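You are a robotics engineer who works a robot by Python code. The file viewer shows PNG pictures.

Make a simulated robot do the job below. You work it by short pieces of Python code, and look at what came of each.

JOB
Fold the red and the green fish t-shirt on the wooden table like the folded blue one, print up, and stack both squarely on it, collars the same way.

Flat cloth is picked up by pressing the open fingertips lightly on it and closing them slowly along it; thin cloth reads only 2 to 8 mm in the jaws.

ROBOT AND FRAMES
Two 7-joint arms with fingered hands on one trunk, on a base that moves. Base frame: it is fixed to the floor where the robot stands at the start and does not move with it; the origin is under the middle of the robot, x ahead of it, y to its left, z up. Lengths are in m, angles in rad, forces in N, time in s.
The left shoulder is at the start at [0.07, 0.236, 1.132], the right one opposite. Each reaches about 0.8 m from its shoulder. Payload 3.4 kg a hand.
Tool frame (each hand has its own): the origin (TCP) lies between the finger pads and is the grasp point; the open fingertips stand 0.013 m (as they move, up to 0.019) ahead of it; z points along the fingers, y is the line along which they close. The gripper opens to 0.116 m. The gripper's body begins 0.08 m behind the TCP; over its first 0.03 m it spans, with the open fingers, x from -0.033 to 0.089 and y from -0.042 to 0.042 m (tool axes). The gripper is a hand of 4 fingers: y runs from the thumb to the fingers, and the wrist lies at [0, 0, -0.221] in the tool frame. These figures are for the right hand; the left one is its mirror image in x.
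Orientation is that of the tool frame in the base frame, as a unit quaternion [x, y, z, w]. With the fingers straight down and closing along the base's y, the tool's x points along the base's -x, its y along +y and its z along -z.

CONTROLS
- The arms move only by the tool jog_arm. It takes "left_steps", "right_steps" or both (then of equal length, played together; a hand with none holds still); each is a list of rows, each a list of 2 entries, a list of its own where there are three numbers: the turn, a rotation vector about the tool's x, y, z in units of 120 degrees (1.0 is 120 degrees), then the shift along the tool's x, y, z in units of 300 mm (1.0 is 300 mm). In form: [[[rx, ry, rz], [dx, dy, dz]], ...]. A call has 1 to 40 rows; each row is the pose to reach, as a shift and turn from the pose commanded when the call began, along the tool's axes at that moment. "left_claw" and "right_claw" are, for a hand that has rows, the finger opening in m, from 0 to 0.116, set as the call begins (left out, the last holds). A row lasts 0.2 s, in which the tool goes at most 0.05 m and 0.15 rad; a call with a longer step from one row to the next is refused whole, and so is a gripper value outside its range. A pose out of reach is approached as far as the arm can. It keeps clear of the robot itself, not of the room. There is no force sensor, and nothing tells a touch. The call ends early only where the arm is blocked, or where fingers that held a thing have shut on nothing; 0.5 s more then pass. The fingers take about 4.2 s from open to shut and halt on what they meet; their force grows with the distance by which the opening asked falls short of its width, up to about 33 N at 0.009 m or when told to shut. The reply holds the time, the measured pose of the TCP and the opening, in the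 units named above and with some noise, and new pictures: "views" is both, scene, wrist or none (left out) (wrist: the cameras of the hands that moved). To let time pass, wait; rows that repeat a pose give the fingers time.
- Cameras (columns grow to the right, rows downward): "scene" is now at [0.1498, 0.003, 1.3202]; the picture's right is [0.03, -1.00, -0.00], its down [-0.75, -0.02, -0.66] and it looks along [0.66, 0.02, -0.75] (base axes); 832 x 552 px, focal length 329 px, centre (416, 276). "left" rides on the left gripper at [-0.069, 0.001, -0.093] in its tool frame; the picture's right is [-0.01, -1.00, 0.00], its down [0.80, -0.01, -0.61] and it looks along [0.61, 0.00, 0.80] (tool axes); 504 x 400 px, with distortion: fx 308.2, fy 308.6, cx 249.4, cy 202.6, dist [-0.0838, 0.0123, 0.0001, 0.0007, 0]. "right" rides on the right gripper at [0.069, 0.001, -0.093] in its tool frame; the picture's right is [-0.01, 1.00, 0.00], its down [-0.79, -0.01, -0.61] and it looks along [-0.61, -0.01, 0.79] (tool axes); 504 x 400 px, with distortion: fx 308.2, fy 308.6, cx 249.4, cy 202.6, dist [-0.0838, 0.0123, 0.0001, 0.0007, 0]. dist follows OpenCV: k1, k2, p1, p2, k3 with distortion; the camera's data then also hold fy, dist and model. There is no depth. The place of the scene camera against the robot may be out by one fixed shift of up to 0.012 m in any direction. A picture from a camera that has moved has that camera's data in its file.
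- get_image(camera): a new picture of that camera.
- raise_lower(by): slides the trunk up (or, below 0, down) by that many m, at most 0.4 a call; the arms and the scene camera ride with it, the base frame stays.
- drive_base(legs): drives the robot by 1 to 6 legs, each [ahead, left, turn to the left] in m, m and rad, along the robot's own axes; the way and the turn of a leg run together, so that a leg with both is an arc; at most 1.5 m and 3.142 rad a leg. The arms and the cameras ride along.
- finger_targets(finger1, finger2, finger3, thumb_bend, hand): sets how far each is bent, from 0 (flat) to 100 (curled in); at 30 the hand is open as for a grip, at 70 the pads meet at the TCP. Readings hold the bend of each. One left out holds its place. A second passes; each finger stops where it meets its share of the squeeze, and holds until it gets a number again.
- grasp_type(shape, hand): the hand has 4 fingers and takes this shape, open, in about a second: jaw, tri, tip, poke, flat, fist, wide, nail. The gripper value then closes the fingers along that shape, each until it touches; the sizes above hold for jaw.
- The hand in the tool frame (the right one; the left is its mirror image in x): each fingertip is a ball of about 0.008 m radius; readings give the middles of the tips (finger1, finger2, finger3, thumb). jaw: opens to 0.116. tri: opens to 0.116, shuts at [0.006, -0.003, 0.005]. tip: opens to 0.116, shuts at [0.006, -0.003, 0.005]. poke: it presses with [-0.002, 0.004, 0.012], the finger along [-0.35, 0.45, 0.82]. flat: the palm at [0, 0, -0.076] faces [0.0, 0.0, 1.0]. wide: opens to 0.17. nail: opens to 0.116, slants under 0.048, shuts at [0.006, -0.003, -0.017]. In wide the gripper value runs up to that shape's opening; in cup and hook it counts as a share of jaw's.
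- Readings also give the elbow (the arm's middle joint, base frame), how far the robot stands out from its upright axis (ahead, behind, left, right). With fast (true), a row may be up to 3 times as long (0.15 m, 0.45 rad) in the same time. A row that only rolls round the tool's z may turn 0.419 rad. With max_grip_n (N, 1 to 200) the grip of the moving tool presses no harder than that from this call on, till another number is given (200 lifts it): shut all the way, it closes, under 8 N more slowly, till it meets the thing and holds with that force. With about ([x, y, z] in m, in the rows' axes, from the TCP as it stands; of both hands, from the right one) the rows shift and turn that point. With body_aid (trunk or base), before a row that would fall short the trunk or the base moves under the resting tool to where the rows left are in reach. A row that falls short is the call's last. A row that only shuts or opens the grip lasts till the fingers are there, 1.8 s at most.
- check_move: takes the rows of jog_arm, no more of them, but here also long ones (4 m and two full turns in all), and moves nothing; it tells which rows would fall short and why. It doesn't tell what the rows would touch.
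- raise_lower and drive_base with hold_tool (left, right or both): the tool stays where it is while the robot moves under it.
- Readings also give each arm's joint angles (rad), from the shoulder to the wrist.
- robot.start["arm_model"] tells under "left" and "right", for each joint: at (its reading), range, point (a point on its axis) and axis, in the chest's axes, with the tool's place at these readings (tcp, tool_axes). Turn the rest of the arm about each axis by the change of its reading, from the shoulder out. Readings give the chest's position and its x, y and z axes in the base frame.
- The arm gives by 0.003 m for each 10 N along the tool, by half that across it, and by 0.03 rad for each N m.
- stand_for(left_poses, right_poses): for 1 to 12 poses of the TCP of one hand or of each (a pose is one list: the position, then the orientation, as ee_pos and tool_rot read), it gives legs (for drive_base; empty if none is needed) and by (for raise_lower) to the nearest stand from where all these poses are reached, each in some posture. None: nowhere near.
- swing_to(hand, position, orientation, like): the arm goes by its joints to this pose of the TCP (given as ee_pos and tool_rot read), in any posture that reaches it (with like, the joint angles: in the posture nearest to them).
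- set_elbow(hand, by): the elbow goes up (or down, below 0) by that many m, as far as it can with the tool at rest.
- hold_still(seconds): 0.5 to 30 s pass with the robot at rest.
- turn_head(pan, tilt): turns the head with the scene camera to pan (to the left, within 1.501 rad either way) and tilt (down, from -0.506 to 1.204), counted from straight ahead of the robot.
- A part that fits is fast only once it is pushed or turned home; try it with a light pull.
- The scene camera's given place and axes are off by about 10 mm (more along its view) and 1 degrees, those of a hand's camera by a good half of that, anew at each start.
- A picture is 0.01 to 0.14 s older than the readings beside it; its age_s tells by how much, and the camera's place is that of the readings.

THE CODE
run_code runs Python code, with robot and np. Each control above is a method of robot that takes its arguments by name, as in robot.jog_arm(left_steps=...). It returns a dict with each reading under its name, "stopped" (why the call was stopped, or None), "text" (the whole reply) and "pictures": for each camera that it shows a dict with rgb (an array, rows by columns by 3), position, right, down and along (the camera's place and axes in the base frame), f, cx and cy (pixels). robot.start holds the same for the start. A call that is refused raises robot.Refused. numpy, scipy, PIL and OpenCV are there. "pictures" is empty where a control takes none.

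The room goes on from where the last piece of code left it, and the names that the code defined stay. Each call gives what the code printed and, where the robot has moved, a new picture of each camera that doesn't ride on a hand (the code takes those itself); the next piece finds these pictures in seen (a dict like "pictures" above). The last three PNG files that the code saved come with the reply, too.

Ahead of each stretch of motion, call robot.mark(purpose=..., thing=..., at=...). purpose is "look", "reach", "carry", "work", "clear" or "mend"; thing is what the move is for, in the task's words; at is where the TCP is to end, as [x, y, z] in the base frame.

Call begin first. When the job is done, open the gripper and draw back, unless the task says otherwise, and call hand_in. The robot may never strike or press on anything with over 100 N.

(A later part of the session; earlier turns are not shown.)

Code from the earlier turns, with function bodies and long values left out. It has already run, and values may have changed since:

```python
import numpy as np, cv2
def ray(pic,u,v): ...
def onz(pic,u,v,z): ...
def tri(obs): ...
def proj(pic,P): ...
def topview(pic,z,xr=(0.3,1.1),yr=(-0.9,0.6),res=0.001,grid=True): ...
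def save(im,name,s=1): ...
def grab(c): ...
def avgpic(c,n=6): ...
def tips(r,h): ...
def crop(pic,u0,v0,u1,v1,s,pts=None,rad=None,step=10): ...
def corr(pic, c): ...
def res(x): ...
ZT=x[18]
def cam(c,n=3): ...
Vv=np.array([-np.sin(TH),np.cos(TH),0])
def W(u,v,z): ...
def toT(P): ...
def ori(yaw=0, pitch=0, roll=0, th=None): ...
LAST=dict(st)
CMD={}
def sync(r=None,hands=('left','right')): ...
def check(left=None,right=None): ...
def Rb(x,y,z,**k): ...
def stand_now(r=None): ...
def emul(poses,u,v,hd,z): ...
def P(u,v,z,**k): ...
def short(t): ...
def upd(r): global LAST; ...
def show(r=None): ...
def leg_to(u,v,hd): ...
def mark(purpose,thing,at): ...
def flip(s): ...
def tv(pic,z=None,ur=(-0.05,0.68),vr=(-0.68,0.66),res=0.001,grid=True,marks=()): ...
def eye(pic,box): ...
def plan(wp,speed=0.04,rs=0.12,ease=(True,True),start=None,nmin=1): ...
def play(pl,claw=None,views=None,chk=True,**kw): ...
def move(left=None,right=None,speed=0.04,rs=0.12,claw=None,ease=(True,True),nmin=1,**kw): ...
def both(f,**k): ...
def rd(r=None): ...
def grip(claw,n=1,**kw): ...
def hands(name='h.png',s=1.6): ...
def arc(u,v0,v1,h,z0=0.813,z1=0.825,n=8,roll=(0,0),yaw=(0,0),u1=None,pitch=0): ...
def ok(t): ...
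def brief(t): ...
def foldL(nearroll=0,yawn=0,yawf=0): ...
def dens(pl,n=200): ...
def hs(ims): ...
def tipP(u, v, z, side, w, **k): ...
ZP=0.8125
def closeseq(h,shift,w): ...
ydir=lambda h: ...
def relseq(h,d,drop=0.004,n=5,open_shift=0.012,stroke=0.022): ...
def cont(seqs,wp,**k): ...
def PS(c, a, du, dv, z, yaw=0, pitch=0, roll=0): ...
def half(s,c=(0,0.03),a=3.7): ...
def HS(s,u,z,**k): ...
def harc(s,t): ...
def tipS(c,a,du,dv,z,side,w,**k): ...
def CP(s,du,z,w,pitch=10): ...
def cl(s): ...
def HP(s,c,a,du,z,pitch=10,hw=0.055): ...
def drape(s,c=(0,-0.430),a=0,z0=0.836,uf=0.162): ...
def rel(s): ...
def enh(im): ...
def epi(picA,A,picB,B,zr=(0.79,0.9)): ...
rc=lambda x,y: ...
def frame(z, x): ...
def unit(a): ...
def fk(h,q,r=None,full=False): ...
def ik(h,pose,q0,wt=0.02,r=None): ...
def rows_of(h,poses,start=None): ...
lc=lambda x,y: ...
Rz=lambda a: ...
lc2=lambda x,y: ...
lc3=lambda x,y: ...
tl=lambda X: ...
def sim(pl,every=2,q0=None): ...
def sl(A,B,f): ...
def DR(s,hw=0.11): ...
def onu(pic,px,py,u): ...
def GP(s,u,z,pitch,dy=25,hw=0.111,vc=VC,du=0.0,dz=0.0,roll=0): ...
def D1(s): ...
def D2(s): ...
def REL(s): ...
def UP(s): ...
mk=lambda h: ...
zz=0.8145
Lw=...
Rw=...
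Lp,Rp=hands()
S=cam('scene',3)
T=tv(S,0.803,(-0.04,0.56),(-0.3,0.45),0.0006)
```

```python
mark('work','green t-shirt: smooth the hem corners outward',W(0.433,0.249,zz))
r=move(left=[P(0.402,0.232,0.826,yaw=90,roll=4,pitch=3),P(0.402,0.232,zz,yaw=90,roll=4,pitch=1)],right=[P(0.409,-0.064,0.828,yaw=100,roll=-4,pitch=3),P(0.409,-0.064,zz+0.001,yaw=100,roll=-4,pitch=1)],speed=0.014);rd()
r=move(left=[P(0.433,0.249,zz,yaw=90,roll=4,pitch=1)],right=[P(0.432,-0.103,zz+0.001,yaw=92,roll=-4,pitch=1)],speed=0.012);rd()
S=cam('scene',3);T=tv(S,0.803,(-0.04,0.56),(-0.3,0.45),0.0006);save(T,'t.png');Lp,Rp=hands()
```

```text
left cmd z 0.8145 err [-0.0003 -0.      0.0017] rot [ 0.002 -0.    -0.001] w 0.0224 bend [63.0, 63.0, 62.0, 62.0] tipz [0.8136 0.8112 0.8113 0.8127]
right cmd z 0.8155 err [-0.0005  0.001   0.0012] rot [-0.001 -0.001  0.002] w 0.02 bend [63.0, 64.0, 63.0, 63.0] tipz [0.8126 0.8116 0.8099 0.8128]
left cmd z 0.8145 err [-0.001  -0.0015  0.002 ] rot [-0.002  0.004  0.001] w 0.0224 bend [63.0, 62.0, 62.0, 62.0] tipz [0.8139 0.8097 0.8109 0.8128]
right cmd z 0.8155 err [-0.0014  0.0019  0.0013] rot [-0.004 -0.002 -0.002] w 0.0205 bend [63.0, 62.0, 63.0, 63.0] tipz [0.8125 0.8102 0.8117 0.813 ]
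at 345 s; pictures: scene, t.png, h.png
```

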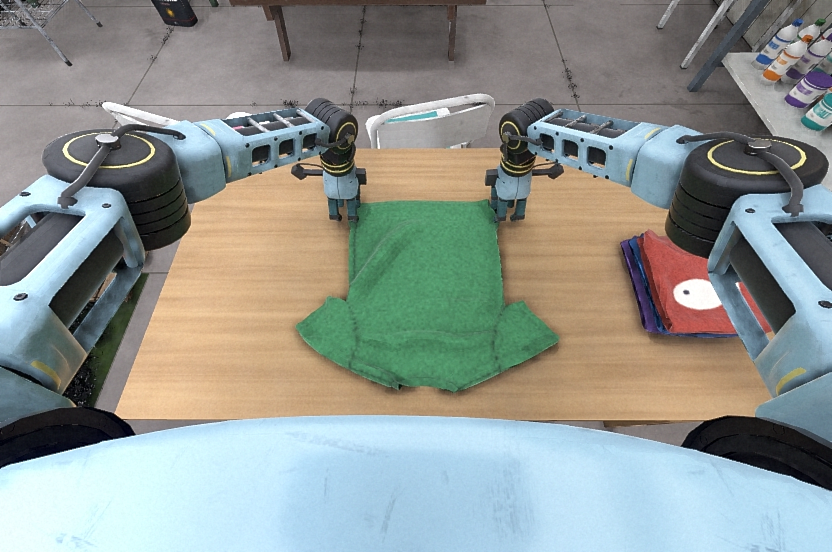

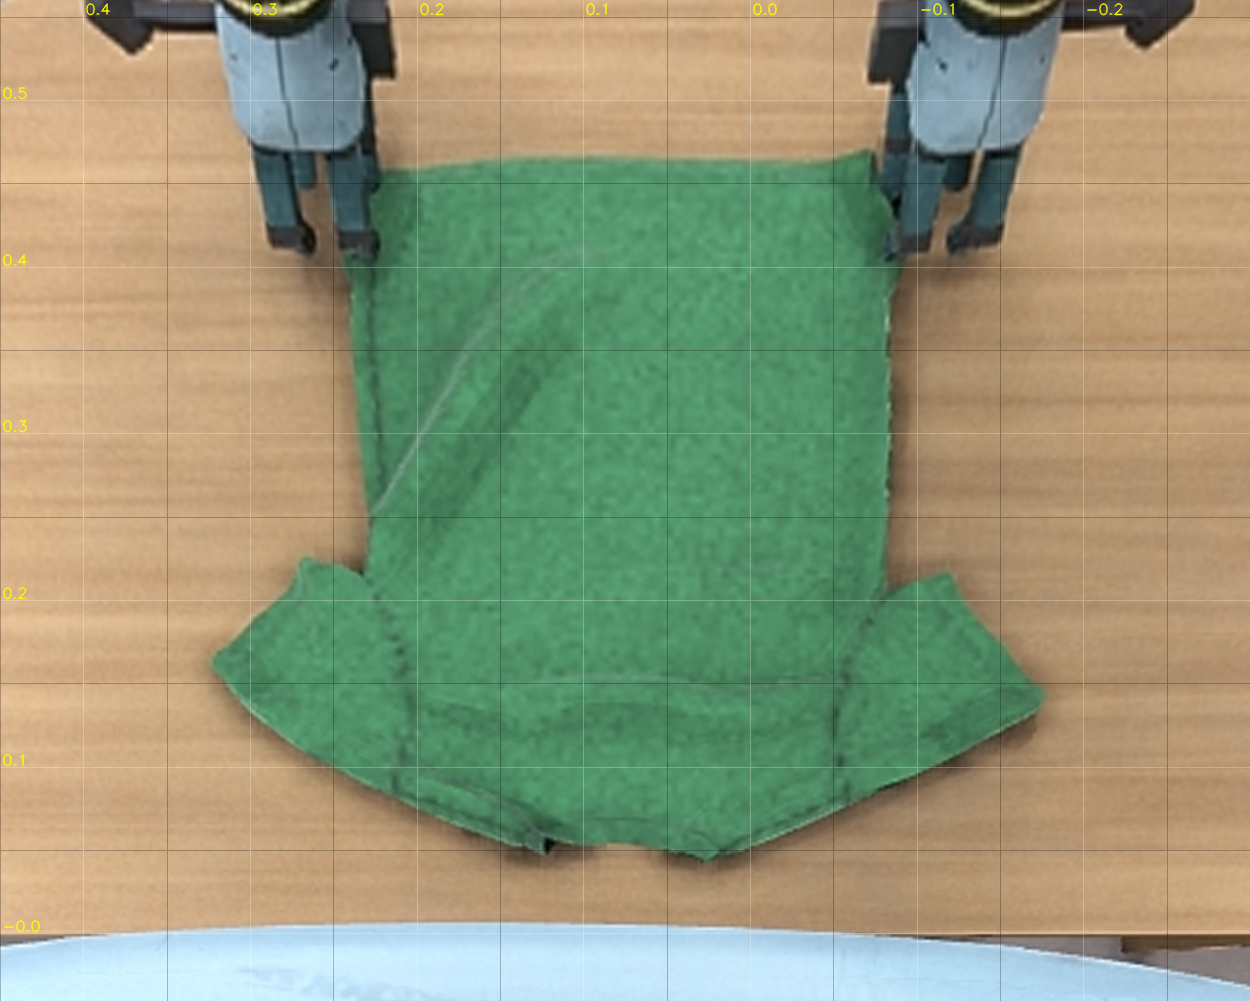

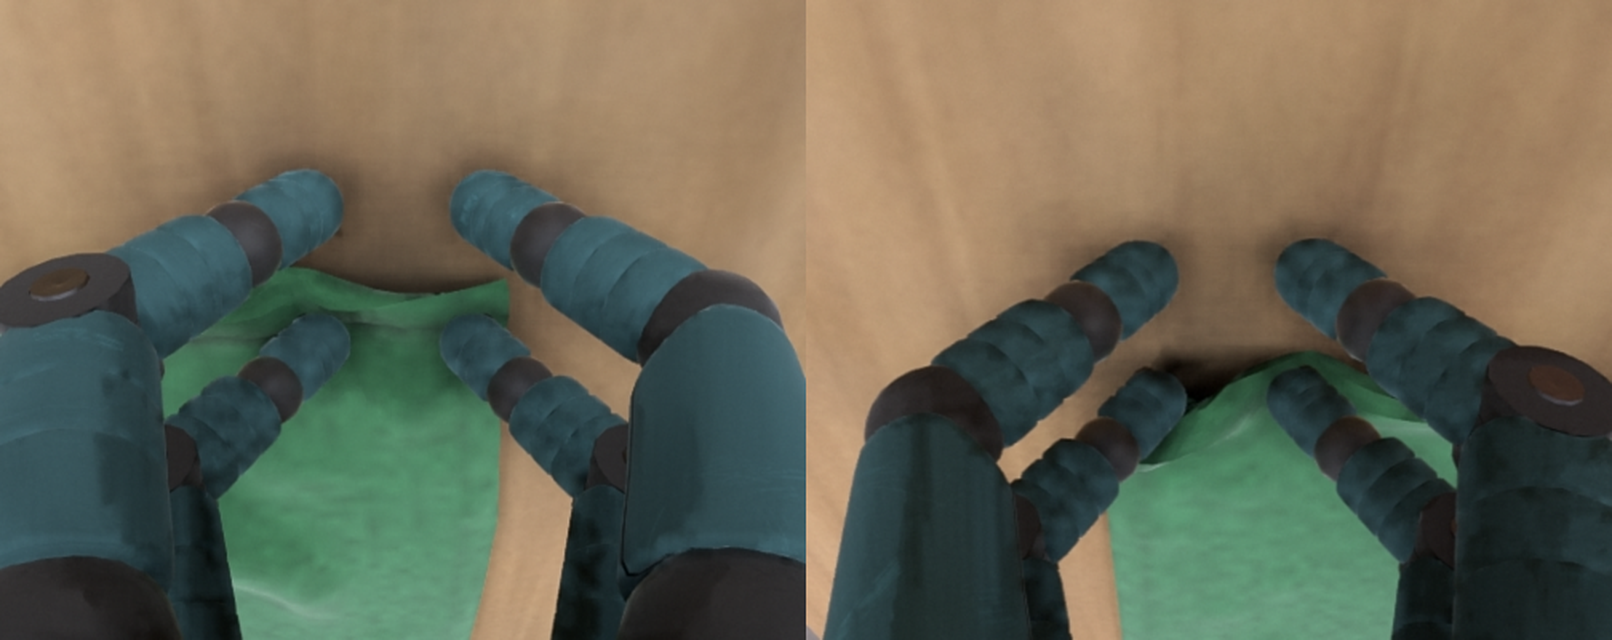

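```python
cz=LAST['chest position'][2]
preL=P(0.186,0.288,0.872,yaw=-36);preR=P(0.43,0.222,0.875,yaw=4,roll=4,pitch=4)
LwA=[preL,P(0.183,0.2835,ZP,yaw=-38)]+arc(0.173,0.271,0.0645,0.077,z0=ZP,z1=0.826,yaw=(-38,36),u1=0.176,n=10)
RwA=[preR,P(0.433,0.227,ZP,yaw=4)]+arc(0.434,0.211,0.121,0.03,z0=ZP,z1=0.829,yaw=(4,0),roll=(0,20),n=10)
for st in [(-0.10,0.075,20),(-0.10,0.10,20),(-0.10,0.12,20),(-0.10,0.10,25),(-0.10,0.14,15)]:
    print(st,brief(check(emul(LwA,*st,cz),emul(RwA,*st,cz))))
```

```text
(-0.1, 0.075, 20) OK
(-0.1, 0.1, 20) OK
(-0.1, 0.12, 20) OK
(-0.1, 0.1, 25) OK
(-0.1, 0.14, 15) OK
at 345 s; pictures: scene
```

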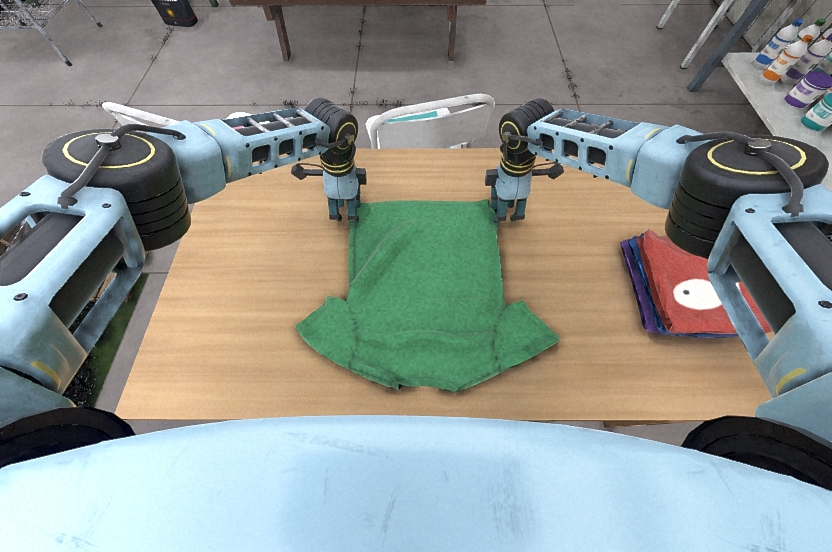

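```python
st=(-0.10,0.10,20)
eL=emul([preL],*st,cz)[0];eR=emul([preR],*st,cz)[0];print(toT(eL[0]),toT(eR[0]))
Lw=[P(0.433,0.249,0.832,yaw=90,roll=4,pitch=1),(W(0.40,0.245,0.868),ori(yaw=62,roll=2)),(W(0.30,0.22,0.885),ori(yaw=0)),eL]
Rw=[P(0.432,-0.102,0.833,yaw=92,roll=-4,pitch=1),(W(0.425,-0.085,0.868),ori(yaw=72,roll=-2,pitch=2)),(W(0.41,-0.01,0.885),ori(yaw=25,pitch=4)),eR]
mark('reach','green t-shirt left cuff and left hem corner',W(0.183,0.2835,ZP))
r=move(left=Lw,right=Rw,speed=0.035,rs=0.135,claw={'left':0.036,'right':0.036})
r=upd(robot.drive_base(legs=[leg_to(*st)]));sync();show()
S=cam('scene',3);Lp,Rp=hands()
save(hs([tv(Lp,0.803,ur=(0.08,0.28),vr=(0.17,0.37),res=0.0003,marks=mk('left')),tv(Rp,0.803,ur=(0.32,0.52),vr=(0.12,0.32),res=0.0003,marks=mk('right'))]),'t0.png')
T=tv(S,0.803,(-0.04,0.56),(-0.3,0.45),0.0006);save(T,'t.png')
```

```text
[0.1859 0.1731 0.872 ] [0.3915 0.0261 0.875 ]
left T [0.1899 0.2886 0.8714] err [0. 0. 0.] rot err 0.000 w 0.0359 bend [58.0, 57.0, 57.0, 58.0] q [ 1.53  0.56 -2.01  2.11 -1.86  1.2  -0.94]
right T [0.4327 0.2208 0.8742] err [0. 0. 0.] rot err 0.000 w 0.0359 bend [58.0, 58.0, 58.0, 58.0] q [ 1.42  0.33 -1.79  1.28 -1.69  1.19  2.85]
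t 351.4 stand [-0.096   0.1038  1.2344] hd 19.5
at 351 s; pictures: scene, h.png, t0.png, t.png
```

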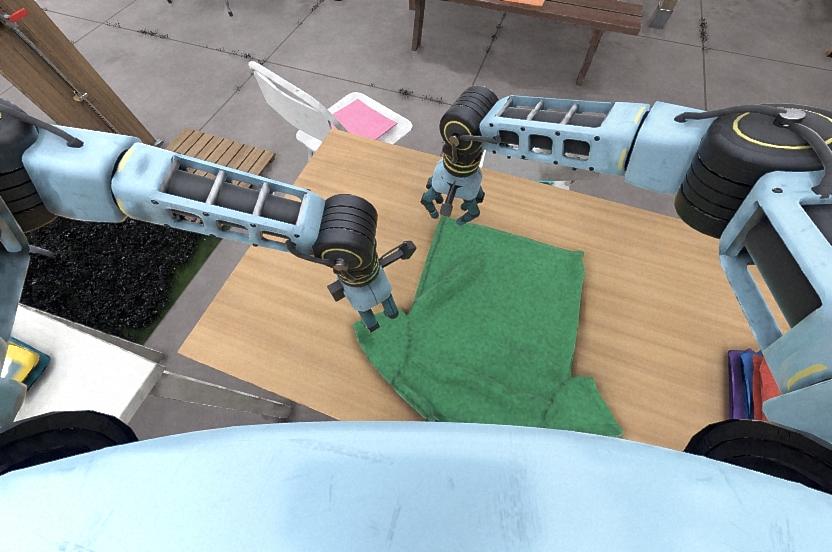

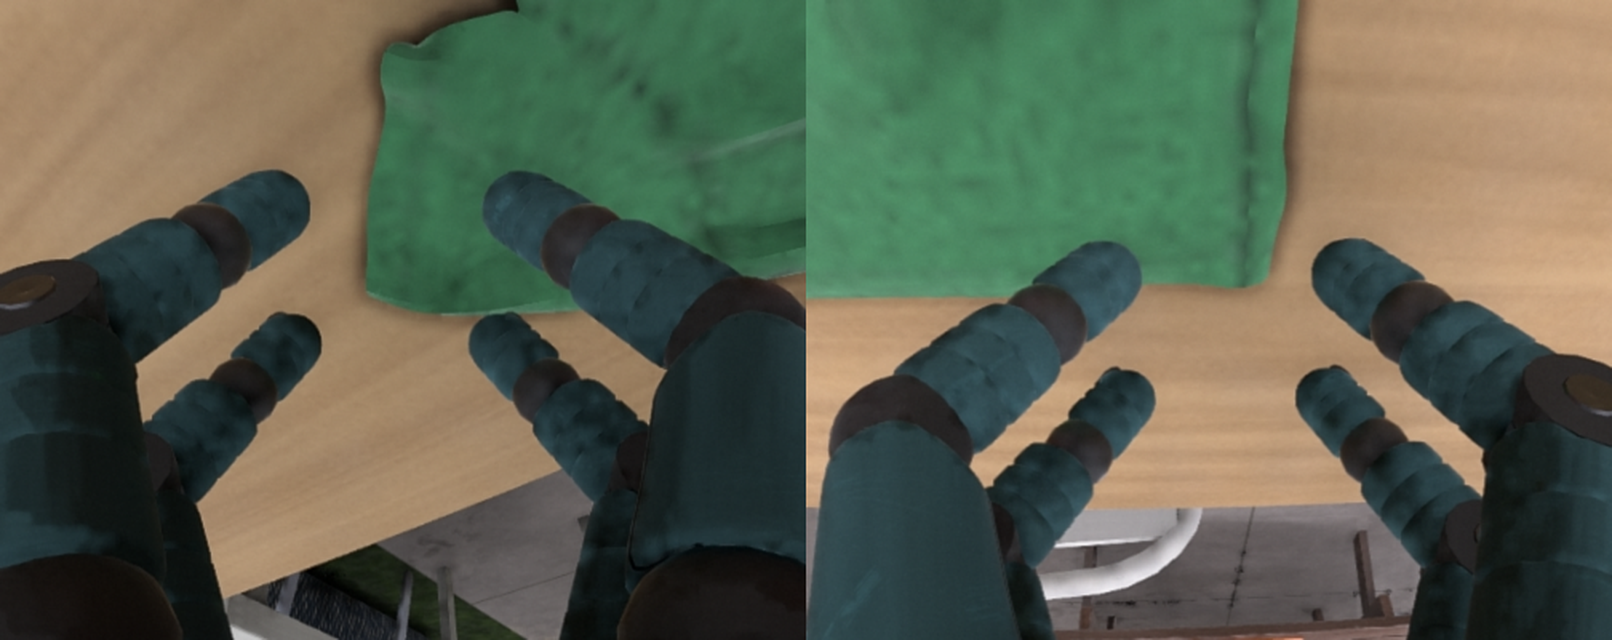

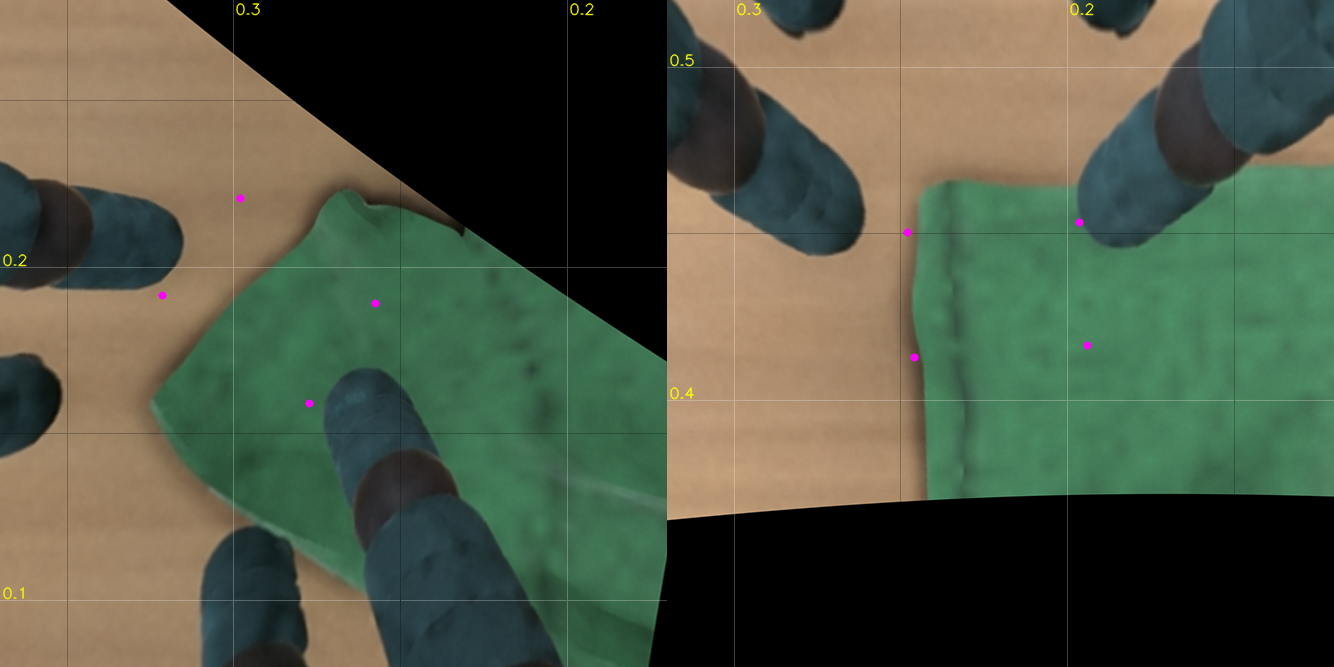

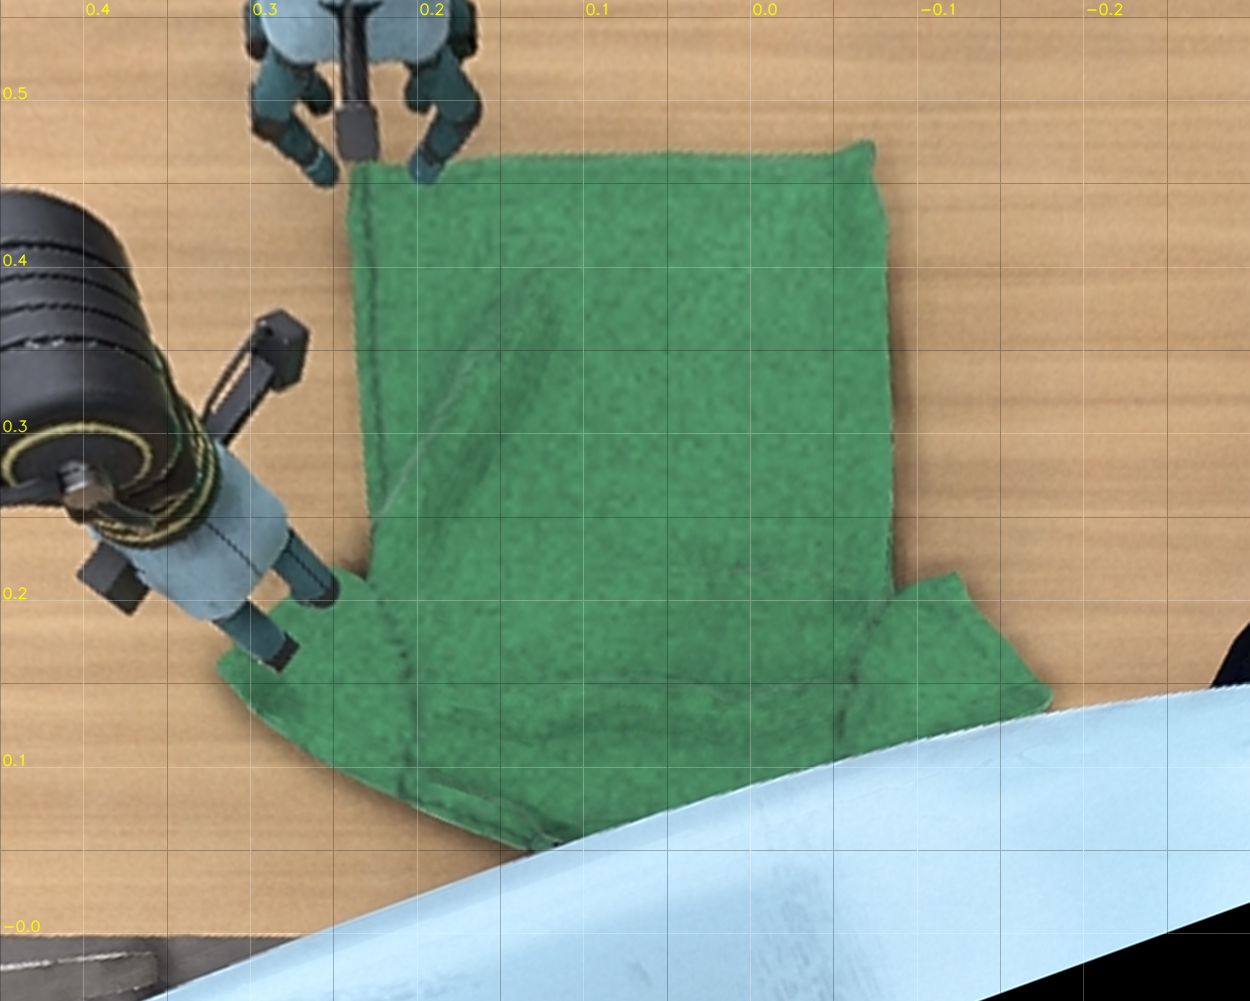

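```python
LwA=[P(0.184,0.2835,ZP,yaw=-39)]+arc(0.174,0.271,0.062,0.077,z0=ZP,z1=0.826,yaw=(-39,36),u1=0.176,n=10)
RwA=[P(0.436,0.2295,ZP,yaw=6)]+arc(0.4377,0.2136,0.119,0.03,z0=ZP,z1=0.829,yaw=(6,2),roll=(0,20),n=10)
print(brief(check(LwA,RwA)))
r=move(left=[P(0.184,0.2835,0.826,yaw=-39),P(0.184,0.2835,ZP,yaw=-39)],right=[P(0.436,0.2295,0.826,yaw=6),P(0.436,0.2295,ZP,yaw=6)],speed=0.018);rd()
r=play({h:closeseq(h,-0.016*ydir(h),0.037) for h in ('left','right')},claw={'left':0.0,'right':0.0});rd()
Lp,Rp=hands();print(toT(CMD['left'][0]),toT(CMD['right'][0]))
```

```text
OK
left cmd z 0.8125 err [-0.0002 -0.0008  0.0022] rot [ 0.002 -0.001 -0.004] w 0.0361 bend [58.0, 57.0, 58.0, 58.0] tipz [0.8103 0.8092 0.8089 0.8108]
right cmd z 0.8125 err [-0.0001 -0.0001  0.0023] rot [ 0.004 -0.002  0.002] w 0.0359 bend [58.0, 58.0, 58.0, 58.0] tipz [0.8104 0.8098 0.8106 0.8118]
left cmd z 0.8125 err [-0.0003 -0.0005  0.0024] rot [-0.001 -0.004 -0.003] w 0.0 bend [70.0, 73.0, 66.0, 70.0] tipz [0.8088 0.8104 0.8108 0.8103]
right cmd z 0.8125 err [-0.0005 -0.0002  0.0029] rot [0.002 0.    0.002] w 0.0 bend [70.0, 74.0, 65.0, 70.0] tipz [0.8096 0.8121 0.8117 0.8104]
[0.1739 0.2711 0.8125] [0.4377 0.2136 0.8125]
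at 356 s; pictures: scene, h.png
```

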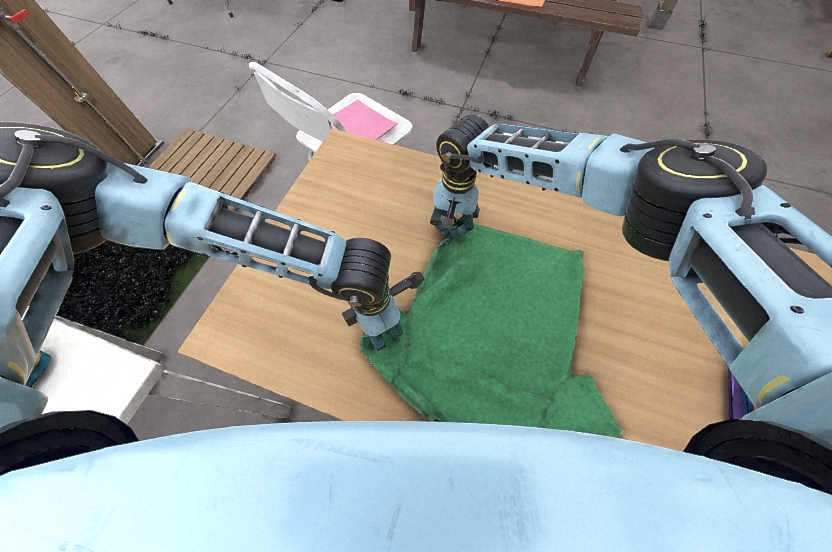

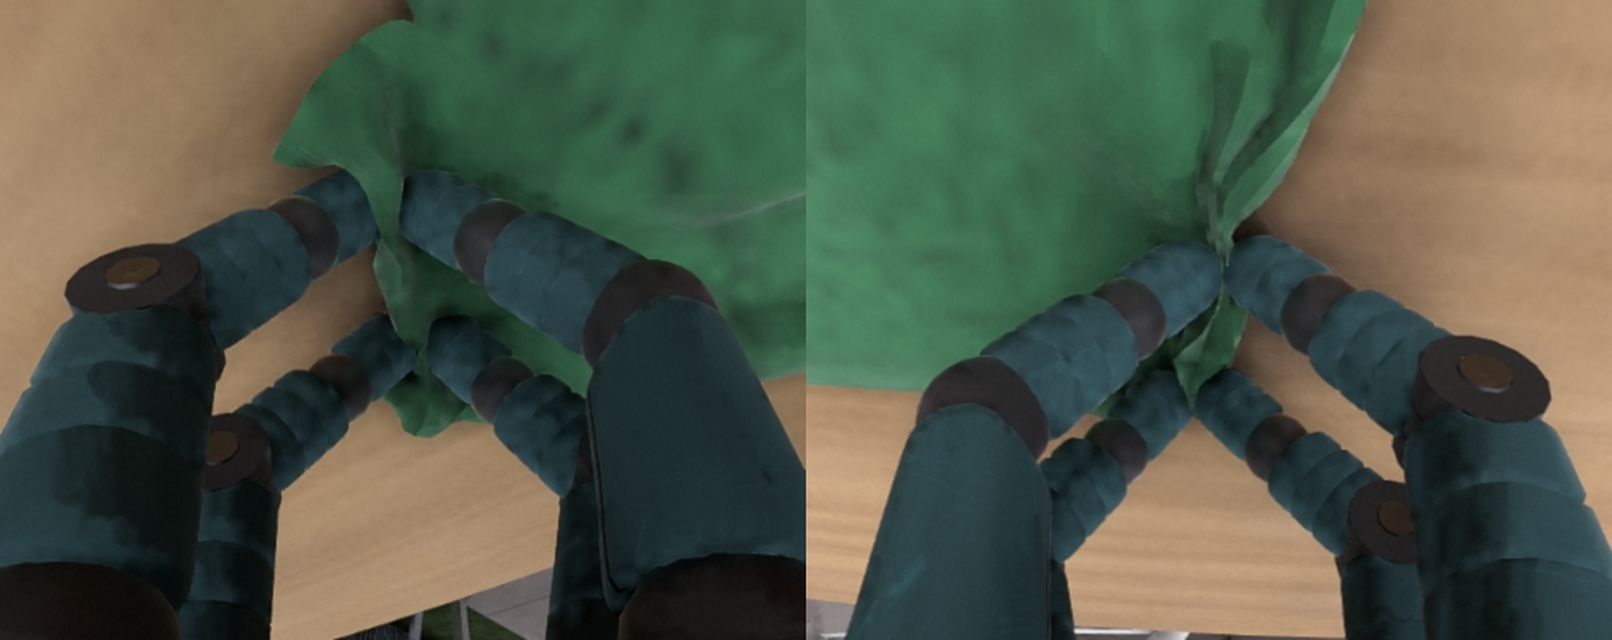

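```python
mark('work','green t-shirt: fold the left side in',W(0.176,0.062,0.826))
r=move(left=LwA[1:],right=RwA[1:],speed=0.02);rd()
Lp,Rp=hands();S=cam('scene',3);save(tv(S,0.805,ur=(-0.0,0.55),vr=(-0.25,0.35),res=0.0006),'t0.png')
```

```text
left cmd z 0.8260 err [ 0.0003  0.0001 -0.0002] rot [0.002 0.001 0.002] w 0.0 bend [70.0, 73.0, 66.0, 70.0] tipz [0.8196 0.8216 0.8221 0.8214]
right cmd z 0.8290 err [-0.     -0.0018  0.0001] rot [0.001 0.001 0.002] w 0.0 bend [70.0, 74.0, 65.0, 70.0] tipz [0.8261 0.8262 0.8206 0.8219]
at 361 s; pictures: scene, h.png, t0.png
```

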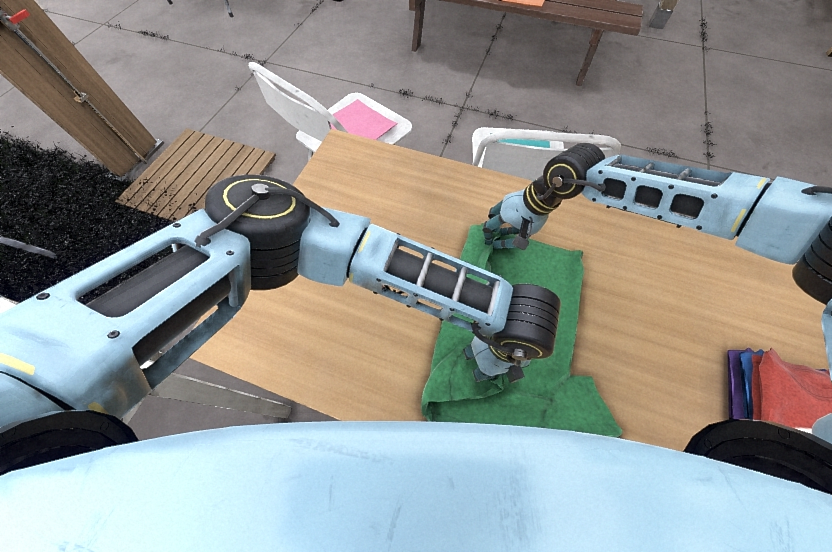

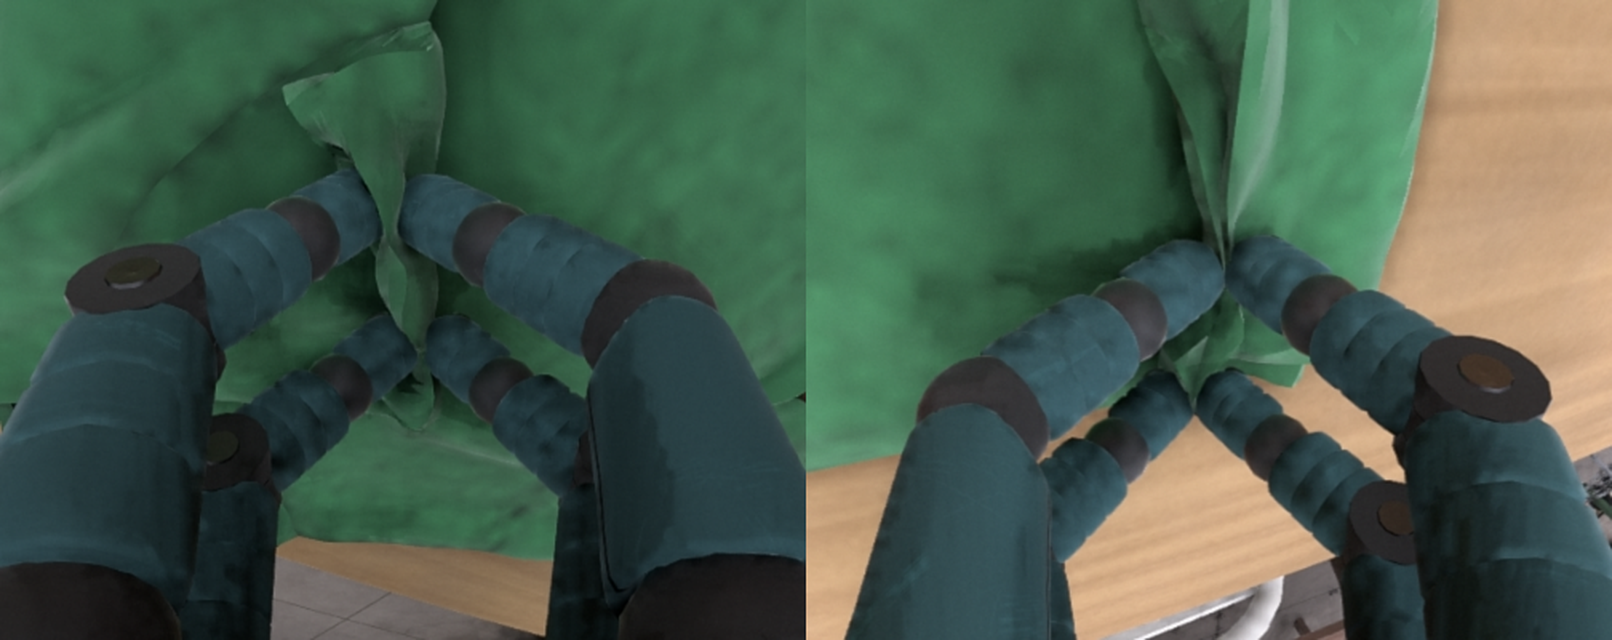

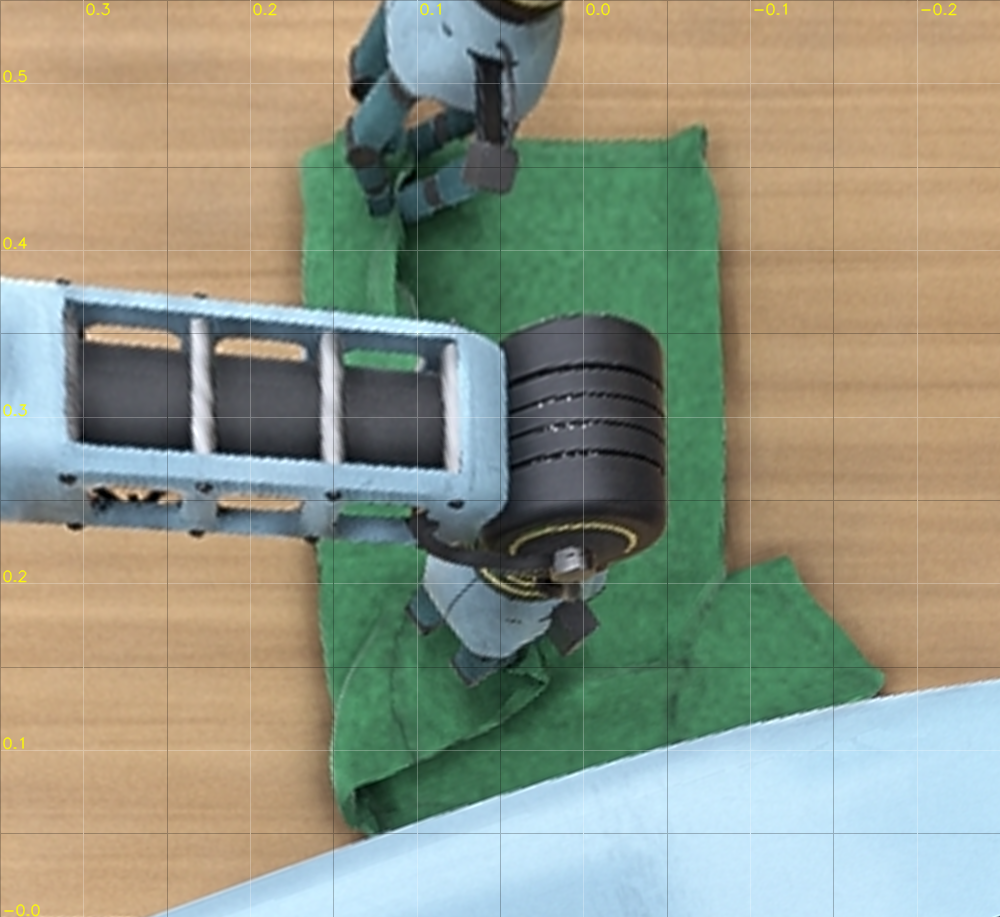

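```python
st=(-0.10,0.05,-20);cz=LAST['chest position'][2]
preR=P(0.173,-0.144,0.872,yaw=36);preL=P(0.432,-0.06,0.878,yaw=-4,roll=-4,pitch=4)
RwB=[preR,P(0.170,-0.140,ZP,yaw=38)]+arc(0.160,-0.127,0.084,0.077,z0=ZP,z1=0.832,yaw=(38,-34),n=10)
LwB=[preL,P(0.437,-0.064,ZP,yaw=-4)]+arc(0.437,-0.048,0.03,0.028,z0=ZP,z1=0.829,yaw=(-4,-2),roll=(0,-20),n=10)
eL=emul([preL],*st,cz)[0];eR=emul([preR],*st,cz)[0];print(toT(eL[0]),toT(eR[0]))
sq={'left':relseq('left',-ydir('left'),drop=0.002,open_shift=0.007,stroke=0.026),'right':relseq('right',-Vv,drop=0.005)}
pl=cont(sq,{'left':[P(0.20,0.04,0.88,yaw=36),P(0.22,0.20,0.895,yaw=36),P(0.30,0.325,0.89,yaw=36),eL],'right':[P(0.435,0.06,0.88,roll=15,yaw=8),P(0.41,0.03,0.895,yaw=30,roll=8),P(0.32,0.05,0.89,yaw=55),eR]})
t=check(**{'left':pl['left']+emul(LwB,*st,cz),'right':pl['right']+emul(RwB,*st,cz)});print(len(pl['left']),brief(t))
assert ok(t)
mark('clear','green t-shirt',eL[0])
r=play(pl,claw={'left':0.036,'right':0.036})
S=cam('scene',3);save(tv(S,0.805,ur=(-0.0,0.55),vr=(-0.25,0.35),res=0.0006),'t1.png')
```

```text
[0.3845 0.3545 0.878 ] [0.2379 0.125  0.872 ]
21 right hand : row 32, 33 (row 32: the arm would meet the robot's body; short by 0.02 m and 0.105 rad; the last pose is in
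Traceback (most recent call last):
  File "code107", line 9, in <module>
    assert ok(t)
           ~~^^^
AssertionError
at 361 s; pictures: scene
```

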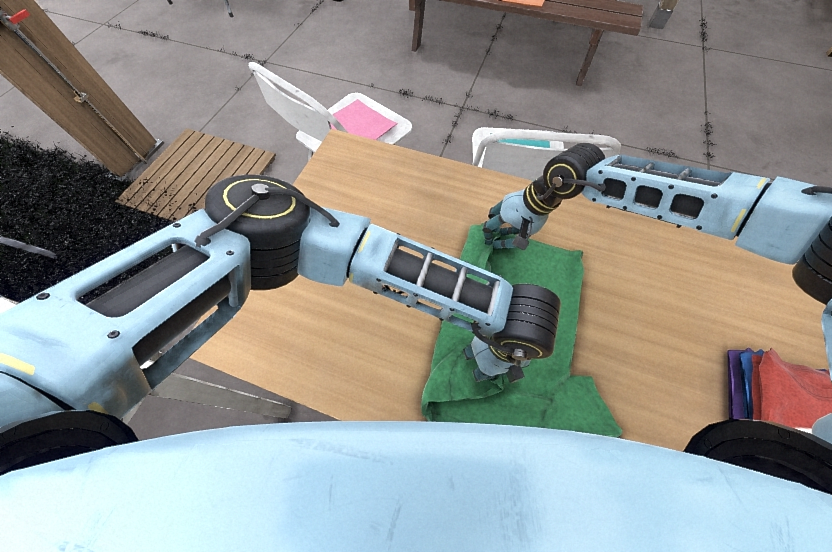

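```python
print(t[:600])
def tryst(st,ye=-34):
    RwB=[preR,P(0.170,-0.140,ZP,yaw=38)]+arc(0.160,-0.127,0.084,0.077,z0=ZP,z1=0.832,yaw=(38,ye),n=10)
    t=check(**{'left':pl['left']+emul(LwB,*st,cz),'right':pl['right']+emul(RwB,*st,cz)});print(st,ye,brief(t))
for st_ in [(-0.12,0.05,-20),(-0.12,0.07,-20),(-0.10,0.07,-20),(-0.11,0.06,-16),(-0.13,0.07,-20)]:
    for ye in (-34,-26): tryst(st_,ye)
```

```text
right hand would fall short: row 32, 33 (row 32: the arm would meet the robot's body; short by 0.02 m and 0.105 rad; the last pose is in reach with the trunk moved by -0.35 m; with body_aid the robot looks for a place from which the rows are in reach)
left fingertips at the last pose, as now bent (base frame): [[0.696, 0.31, 0.822], [0.671, 0.28, 0.825], [0.681, 0.269, 0.83], [0.704, 0.299, 0.829]]
right fingertips at the last pose, as now bent (base frame): [[0.428, 0.144, 0.826], [0.466, 0.144, 0.828], [0.469, 0.129, 0.828], [0.431, 0.13, 0.827]]
(-0.12, 0.05, -20) -34 right hand : row 32, 33 (row 32: the arm would meet the robot's body; short by 0.018 m and 0.087 rad; the last pose is i
(-0.12, 0.05, -20) -26 right hand : row 33 (row 33: the arm would meet the robot's body; short by 0.022 m and 0.105 rad; the last pose is in re
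(-0.12, 0.07, -20) -34 right hand : row 32, 33 (row 32: the arm would meet the robot's body; short by 0.003 m and 0.017 rad; the last pose is i
(-0.12, 0.07, -20) -26 OK
(-0.1, 0.07, -20) -34 right hand : row 33 (row 33: joint 5, 6, 7 at its end ; short by 0.021 m and 0.122 rad; the last pose is in reach with t
(-0.1, 0.07, -20) -26 OK
(-0.11, 0.06, -16) -34 right hand : row 32, 33 (row 32: joint 5, 6, 7 at its end ; short by 0.004 m and 0.017 rad; the last pose is in reach wi
(-0.11, 0.06, -16) -26 OK
(-0.13, 0.07, -20) -34 right hand : row 33 (row 33: the arm would meet the robot's body; short by 0.026 m and 0.14 rad; the last pose is in rea
(-0.13, 0.07, -20) -26 OK
at 361 s; pictures: scene
```

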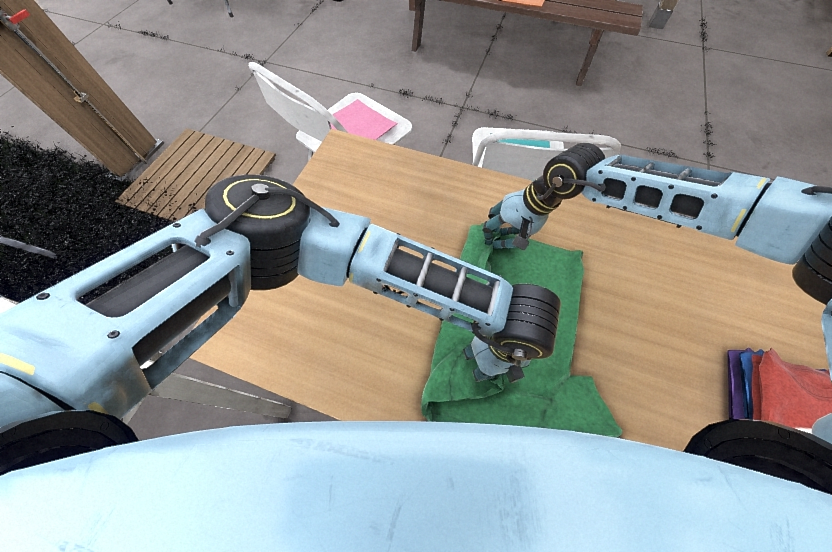

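```python
st=(-0.11,0.072,-18)
RwB=[preR,P(0.170,-0.140,ZP,yaw=38)]+arc(0.160,-0.127,0.084,0.077,z0=ZP,z1=0.832,yaw=(38,-26),n=10)+[P(0.175,0.115,0.84,yaw=-24)]
LwB2=LwB+[P(0.437,0.065,0.84,roll=-20,yaw=-2)]
eL=emul([preL],*st,cz)[0];eR=emul([preR],*st,cz)[0];print(toT(eL[0]),toT(eR[0]))
pl=cont(sq,{'left':[P(0.20,0.04,0.88,yaw=36),P(0.22,0.19,0.895,yaw=36),P(0.31,0.305,0.89,yaw=35),eL],'right':[P(0.435,0.06,0.88,roll=15,yaw=8),P(0.41,0.02,0.895,yaw=30,roll=8),P(0.33,0.03,0.89,yaw=55),eR]})
t=check(**{'left':pl['left']+emul(LwB2,*st,cz),'right':pl['right']+emul(RwB,*st,cz)});print(len(pl['left']),brief(t))
assert ok(t)
mark('clear','green t-shirt',eL[0])
r=play(pl,claw={'left':0.036,'right':0.036})
mark('reach','green t-shirt right cuff and right hem corner',W(0.170,-0.140,ZP))
r=upd(robot.drive_base(legs=[leg_to(*st)]));sync();show()
S=cam('scene',3);Lp,Rp=hands()
save(hs([tv(Lp,0.803,ur=(0.32,0.52),vr=(-0.14,0.06),res=0.0003,marks=mk('left')),tv(Rp,0.803,ur=(0.08,0.28),vr=(-0.23,-0.03),res=0.0003,marks=mk('right'))]),'t0.png')
save(tv(S,0.805,ur=(-0.0,0.55),vr=(-0.25,0.35),res=0.0006),'t1.png')
```

```text
[0.4143 0.3262 0.878 ] [0.2598 0.102  0.872 ]
21 right hand : row 34 (row 34: the arm would meet the robot's body; short by 0.028 m and 0.035 rad; the last pose is in re
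Traceback (most recent call last):
  File "code109", line 7, in <module>
    assert ok(t)
           ~~^^^
AssertionError
at 361 s; pictures: scene
```

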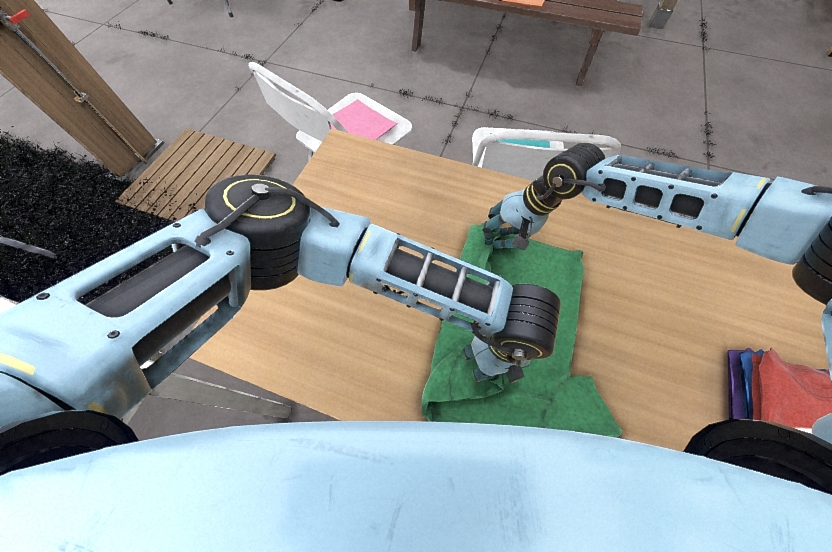

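```python
def tryend(st,ye,ro,pi,ys=-20):
    A=[preR,P(0.170,-0.140,ZP,yaw=38)]+arc(0.160,-0.127,0.084,0.077,z0=ZP,z1=0.832,yaw=(38,ye),roll=(0,ro),n=10)+[P(0.175,0.115,0.84,yaw=ys,roll=ro,pitch=pi)]
    eR=emul([preR],*st,cz)[0]
    seq=pl['right'][:-1]+[eR]+emul(A,*st,cz)
    t=check(**{'left':pl['left']+emul(LwB2,*st,cz),'right':seq})
    q=np.array(LAST['right_joint angles'])
    for ps in seq[::2]+seq[-2:]: q,e=ik('right',ps,q)
    print(st,ye,ro,pi,ys,brief(t)[:70],q.round(2),'%.3f'%e)
for a in [(-26,0,0,-15),(-26,8,0,-20),(-26,15,0,-20),(-26,0,-8,-20),(-26,8,-8,-20),(-30,15,-5,-24)]: tryend(st,*a)
for s_ in [(-0.11,0.09,-18),(-0.11,0.08,-15),(-0.10,0.08,-15)]: tryend(s_,-26,8,0,-20)
```

```text
(-0.11, 0.072, -18) -26 0 0 -15 right hand : row 34 (row 34: the arm would meet the robot's body; shor [ 0.41 -0.19 -1.24  1.58 -2.8   1.88  2.86] 0.000
(-0.11, 0.072, -18) -26 8 0 -20 OK [ 0.39 -0.09 -1.21  1.68 -2.71  1.77  2.93] 0.000
(-0.11, 0.072, -18) -26 15 0 -20 OK [ 0.41  0.   -1.2   1.75 -2.6   1.66  2.93] 0.000
(-0.11, 0.072, -18) -26 0 -8 -20 right hand : row 34 (row 34: the arm would meet the robot's body; shor [ 0.41 -0.25 -1.16  1.46 -2.74  1.93  2.88] 0.000
(-0.11, 0.072, -18) -26 8 -8 -20 OK [ 0.42 -0.15 -1.14  1.56 -2.61  1.83  2.87] 0.000
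(-0.11, 0.072, -18) -30 15 -5 -24 OK [ 0.35 -0.07 -1.1   1.67 -2.6   1.74  2.9 ] 0.000
(-0.11, 0.09, -18) -26 8 0 -20 OK [ 0.41 -0.03 -1.2   1.73 -2.67  1.78  2.93] 0.000
(-0.11, 0.08, -15) -26 8 0 -20 left hand : row 23 (row 23: the arm is stretched; short by 0.005 m and [ 0.36 -0.04 -1.16  1.75 -2.73  1.79  2.93] 0.000
(-0.1, 0.08, -15) -26 8 0 -20 OK [ 0.32 -0.03 -1.16  1.78 -2.76  1.81  2.93] 0.000
at 361 s; pictures: scene
```

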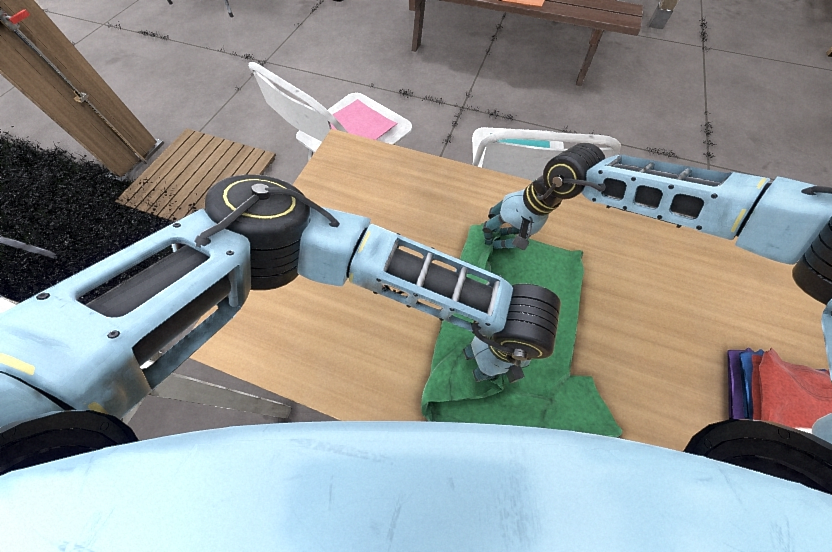

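```python
st=(-0.105,0.078,-18)
RwB=[preR,P(0.170,-0.140,ZP,yaw=38)]+arc(0.160,-0.127,0.084,0.077,z0=ZP,z1=0.832,yaw=(38,-24),roll=(0,8),n=10)+[P(0.175,0.115,0.84,yaw=-18,roll=8)]
eL=emul([preL],*st,cz)[0];eR=emul([preR],*st,cz)[0];print(toT(eL[0]),toT(eR[0]))
pl=cont(sq,{'left':[P(0.20,0.04,0.88,yaw=36),P(0.22,0.19,0.895,yaw=36),P(0.31,0.305,0.89,yaw=35),eL],'right':[P(0.435,0.06,0.88,roll=15,yaw=8),P(0.41,0.02,0.895,yaw=30,roll=8),P(0.33,0.03,0.89,yaw=55),eR]})
t=check(**{'left':pl['left']+emul(LwB2,*st,cz),'right':pl['right']+emul(RwB,*st,cz)});print(len(pl['left']),brief(t))
assert ok(t)
mark('clear','green t-shirt',eL[0])
r=play(pl,claw={'left':0.036,'right':0.036})
mark('reach','green t-shirt right cuff and right hem corner',W(0.170,-0.140,ZP))
r=upd(robot.drive_base(legs=[leg_to(*st)]));sync();show()
S=cam('scene',3);Lp,Rp=hands()
save(hs([tv(Lp,0.803,ur=(0.32,0.52),vr=(-0.14,0.06),res=0.0003,marks=mk('left')),tv(Rp,0.803,ur=(0.08,0.28),vr=(-0.23,-0.03),res=0.0003,marks=mk('right'))]),'t0.png')
save(tv(S,0.805,ur=(-0.0,0.55),vr=(-0.25,0.35),res=0.0006),'t1.png')
```

```text
[0.414  0.3184 0.878 ] [0.2595 0.0942 0.872 ]
21 OK
left T [ 0.435  -0.0606  0.8788] err [0. 0. 0.] rot err 0.000 w 0.0359 bend [57.0, 58.0, 58.0, 57.0] q [ 1.35  0.21 -1.68  1.13 -1.75  1.25 -0.37]
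right T [ 0.1754 -0.1457  0.8723] err [0. 0. 0.] rot err 0.000 w 0.0369 bend [58.0, 58.0, 58.0, 57.0] q [ 1.37  0.8  -1.87  2.19 -1.95  1.3   2.09]
t 367.9 stand [-0.1015  0.0766  1.2346] hd -17.9
at 368 s; pictures: scene, h.png, t0.png, t1.png
```

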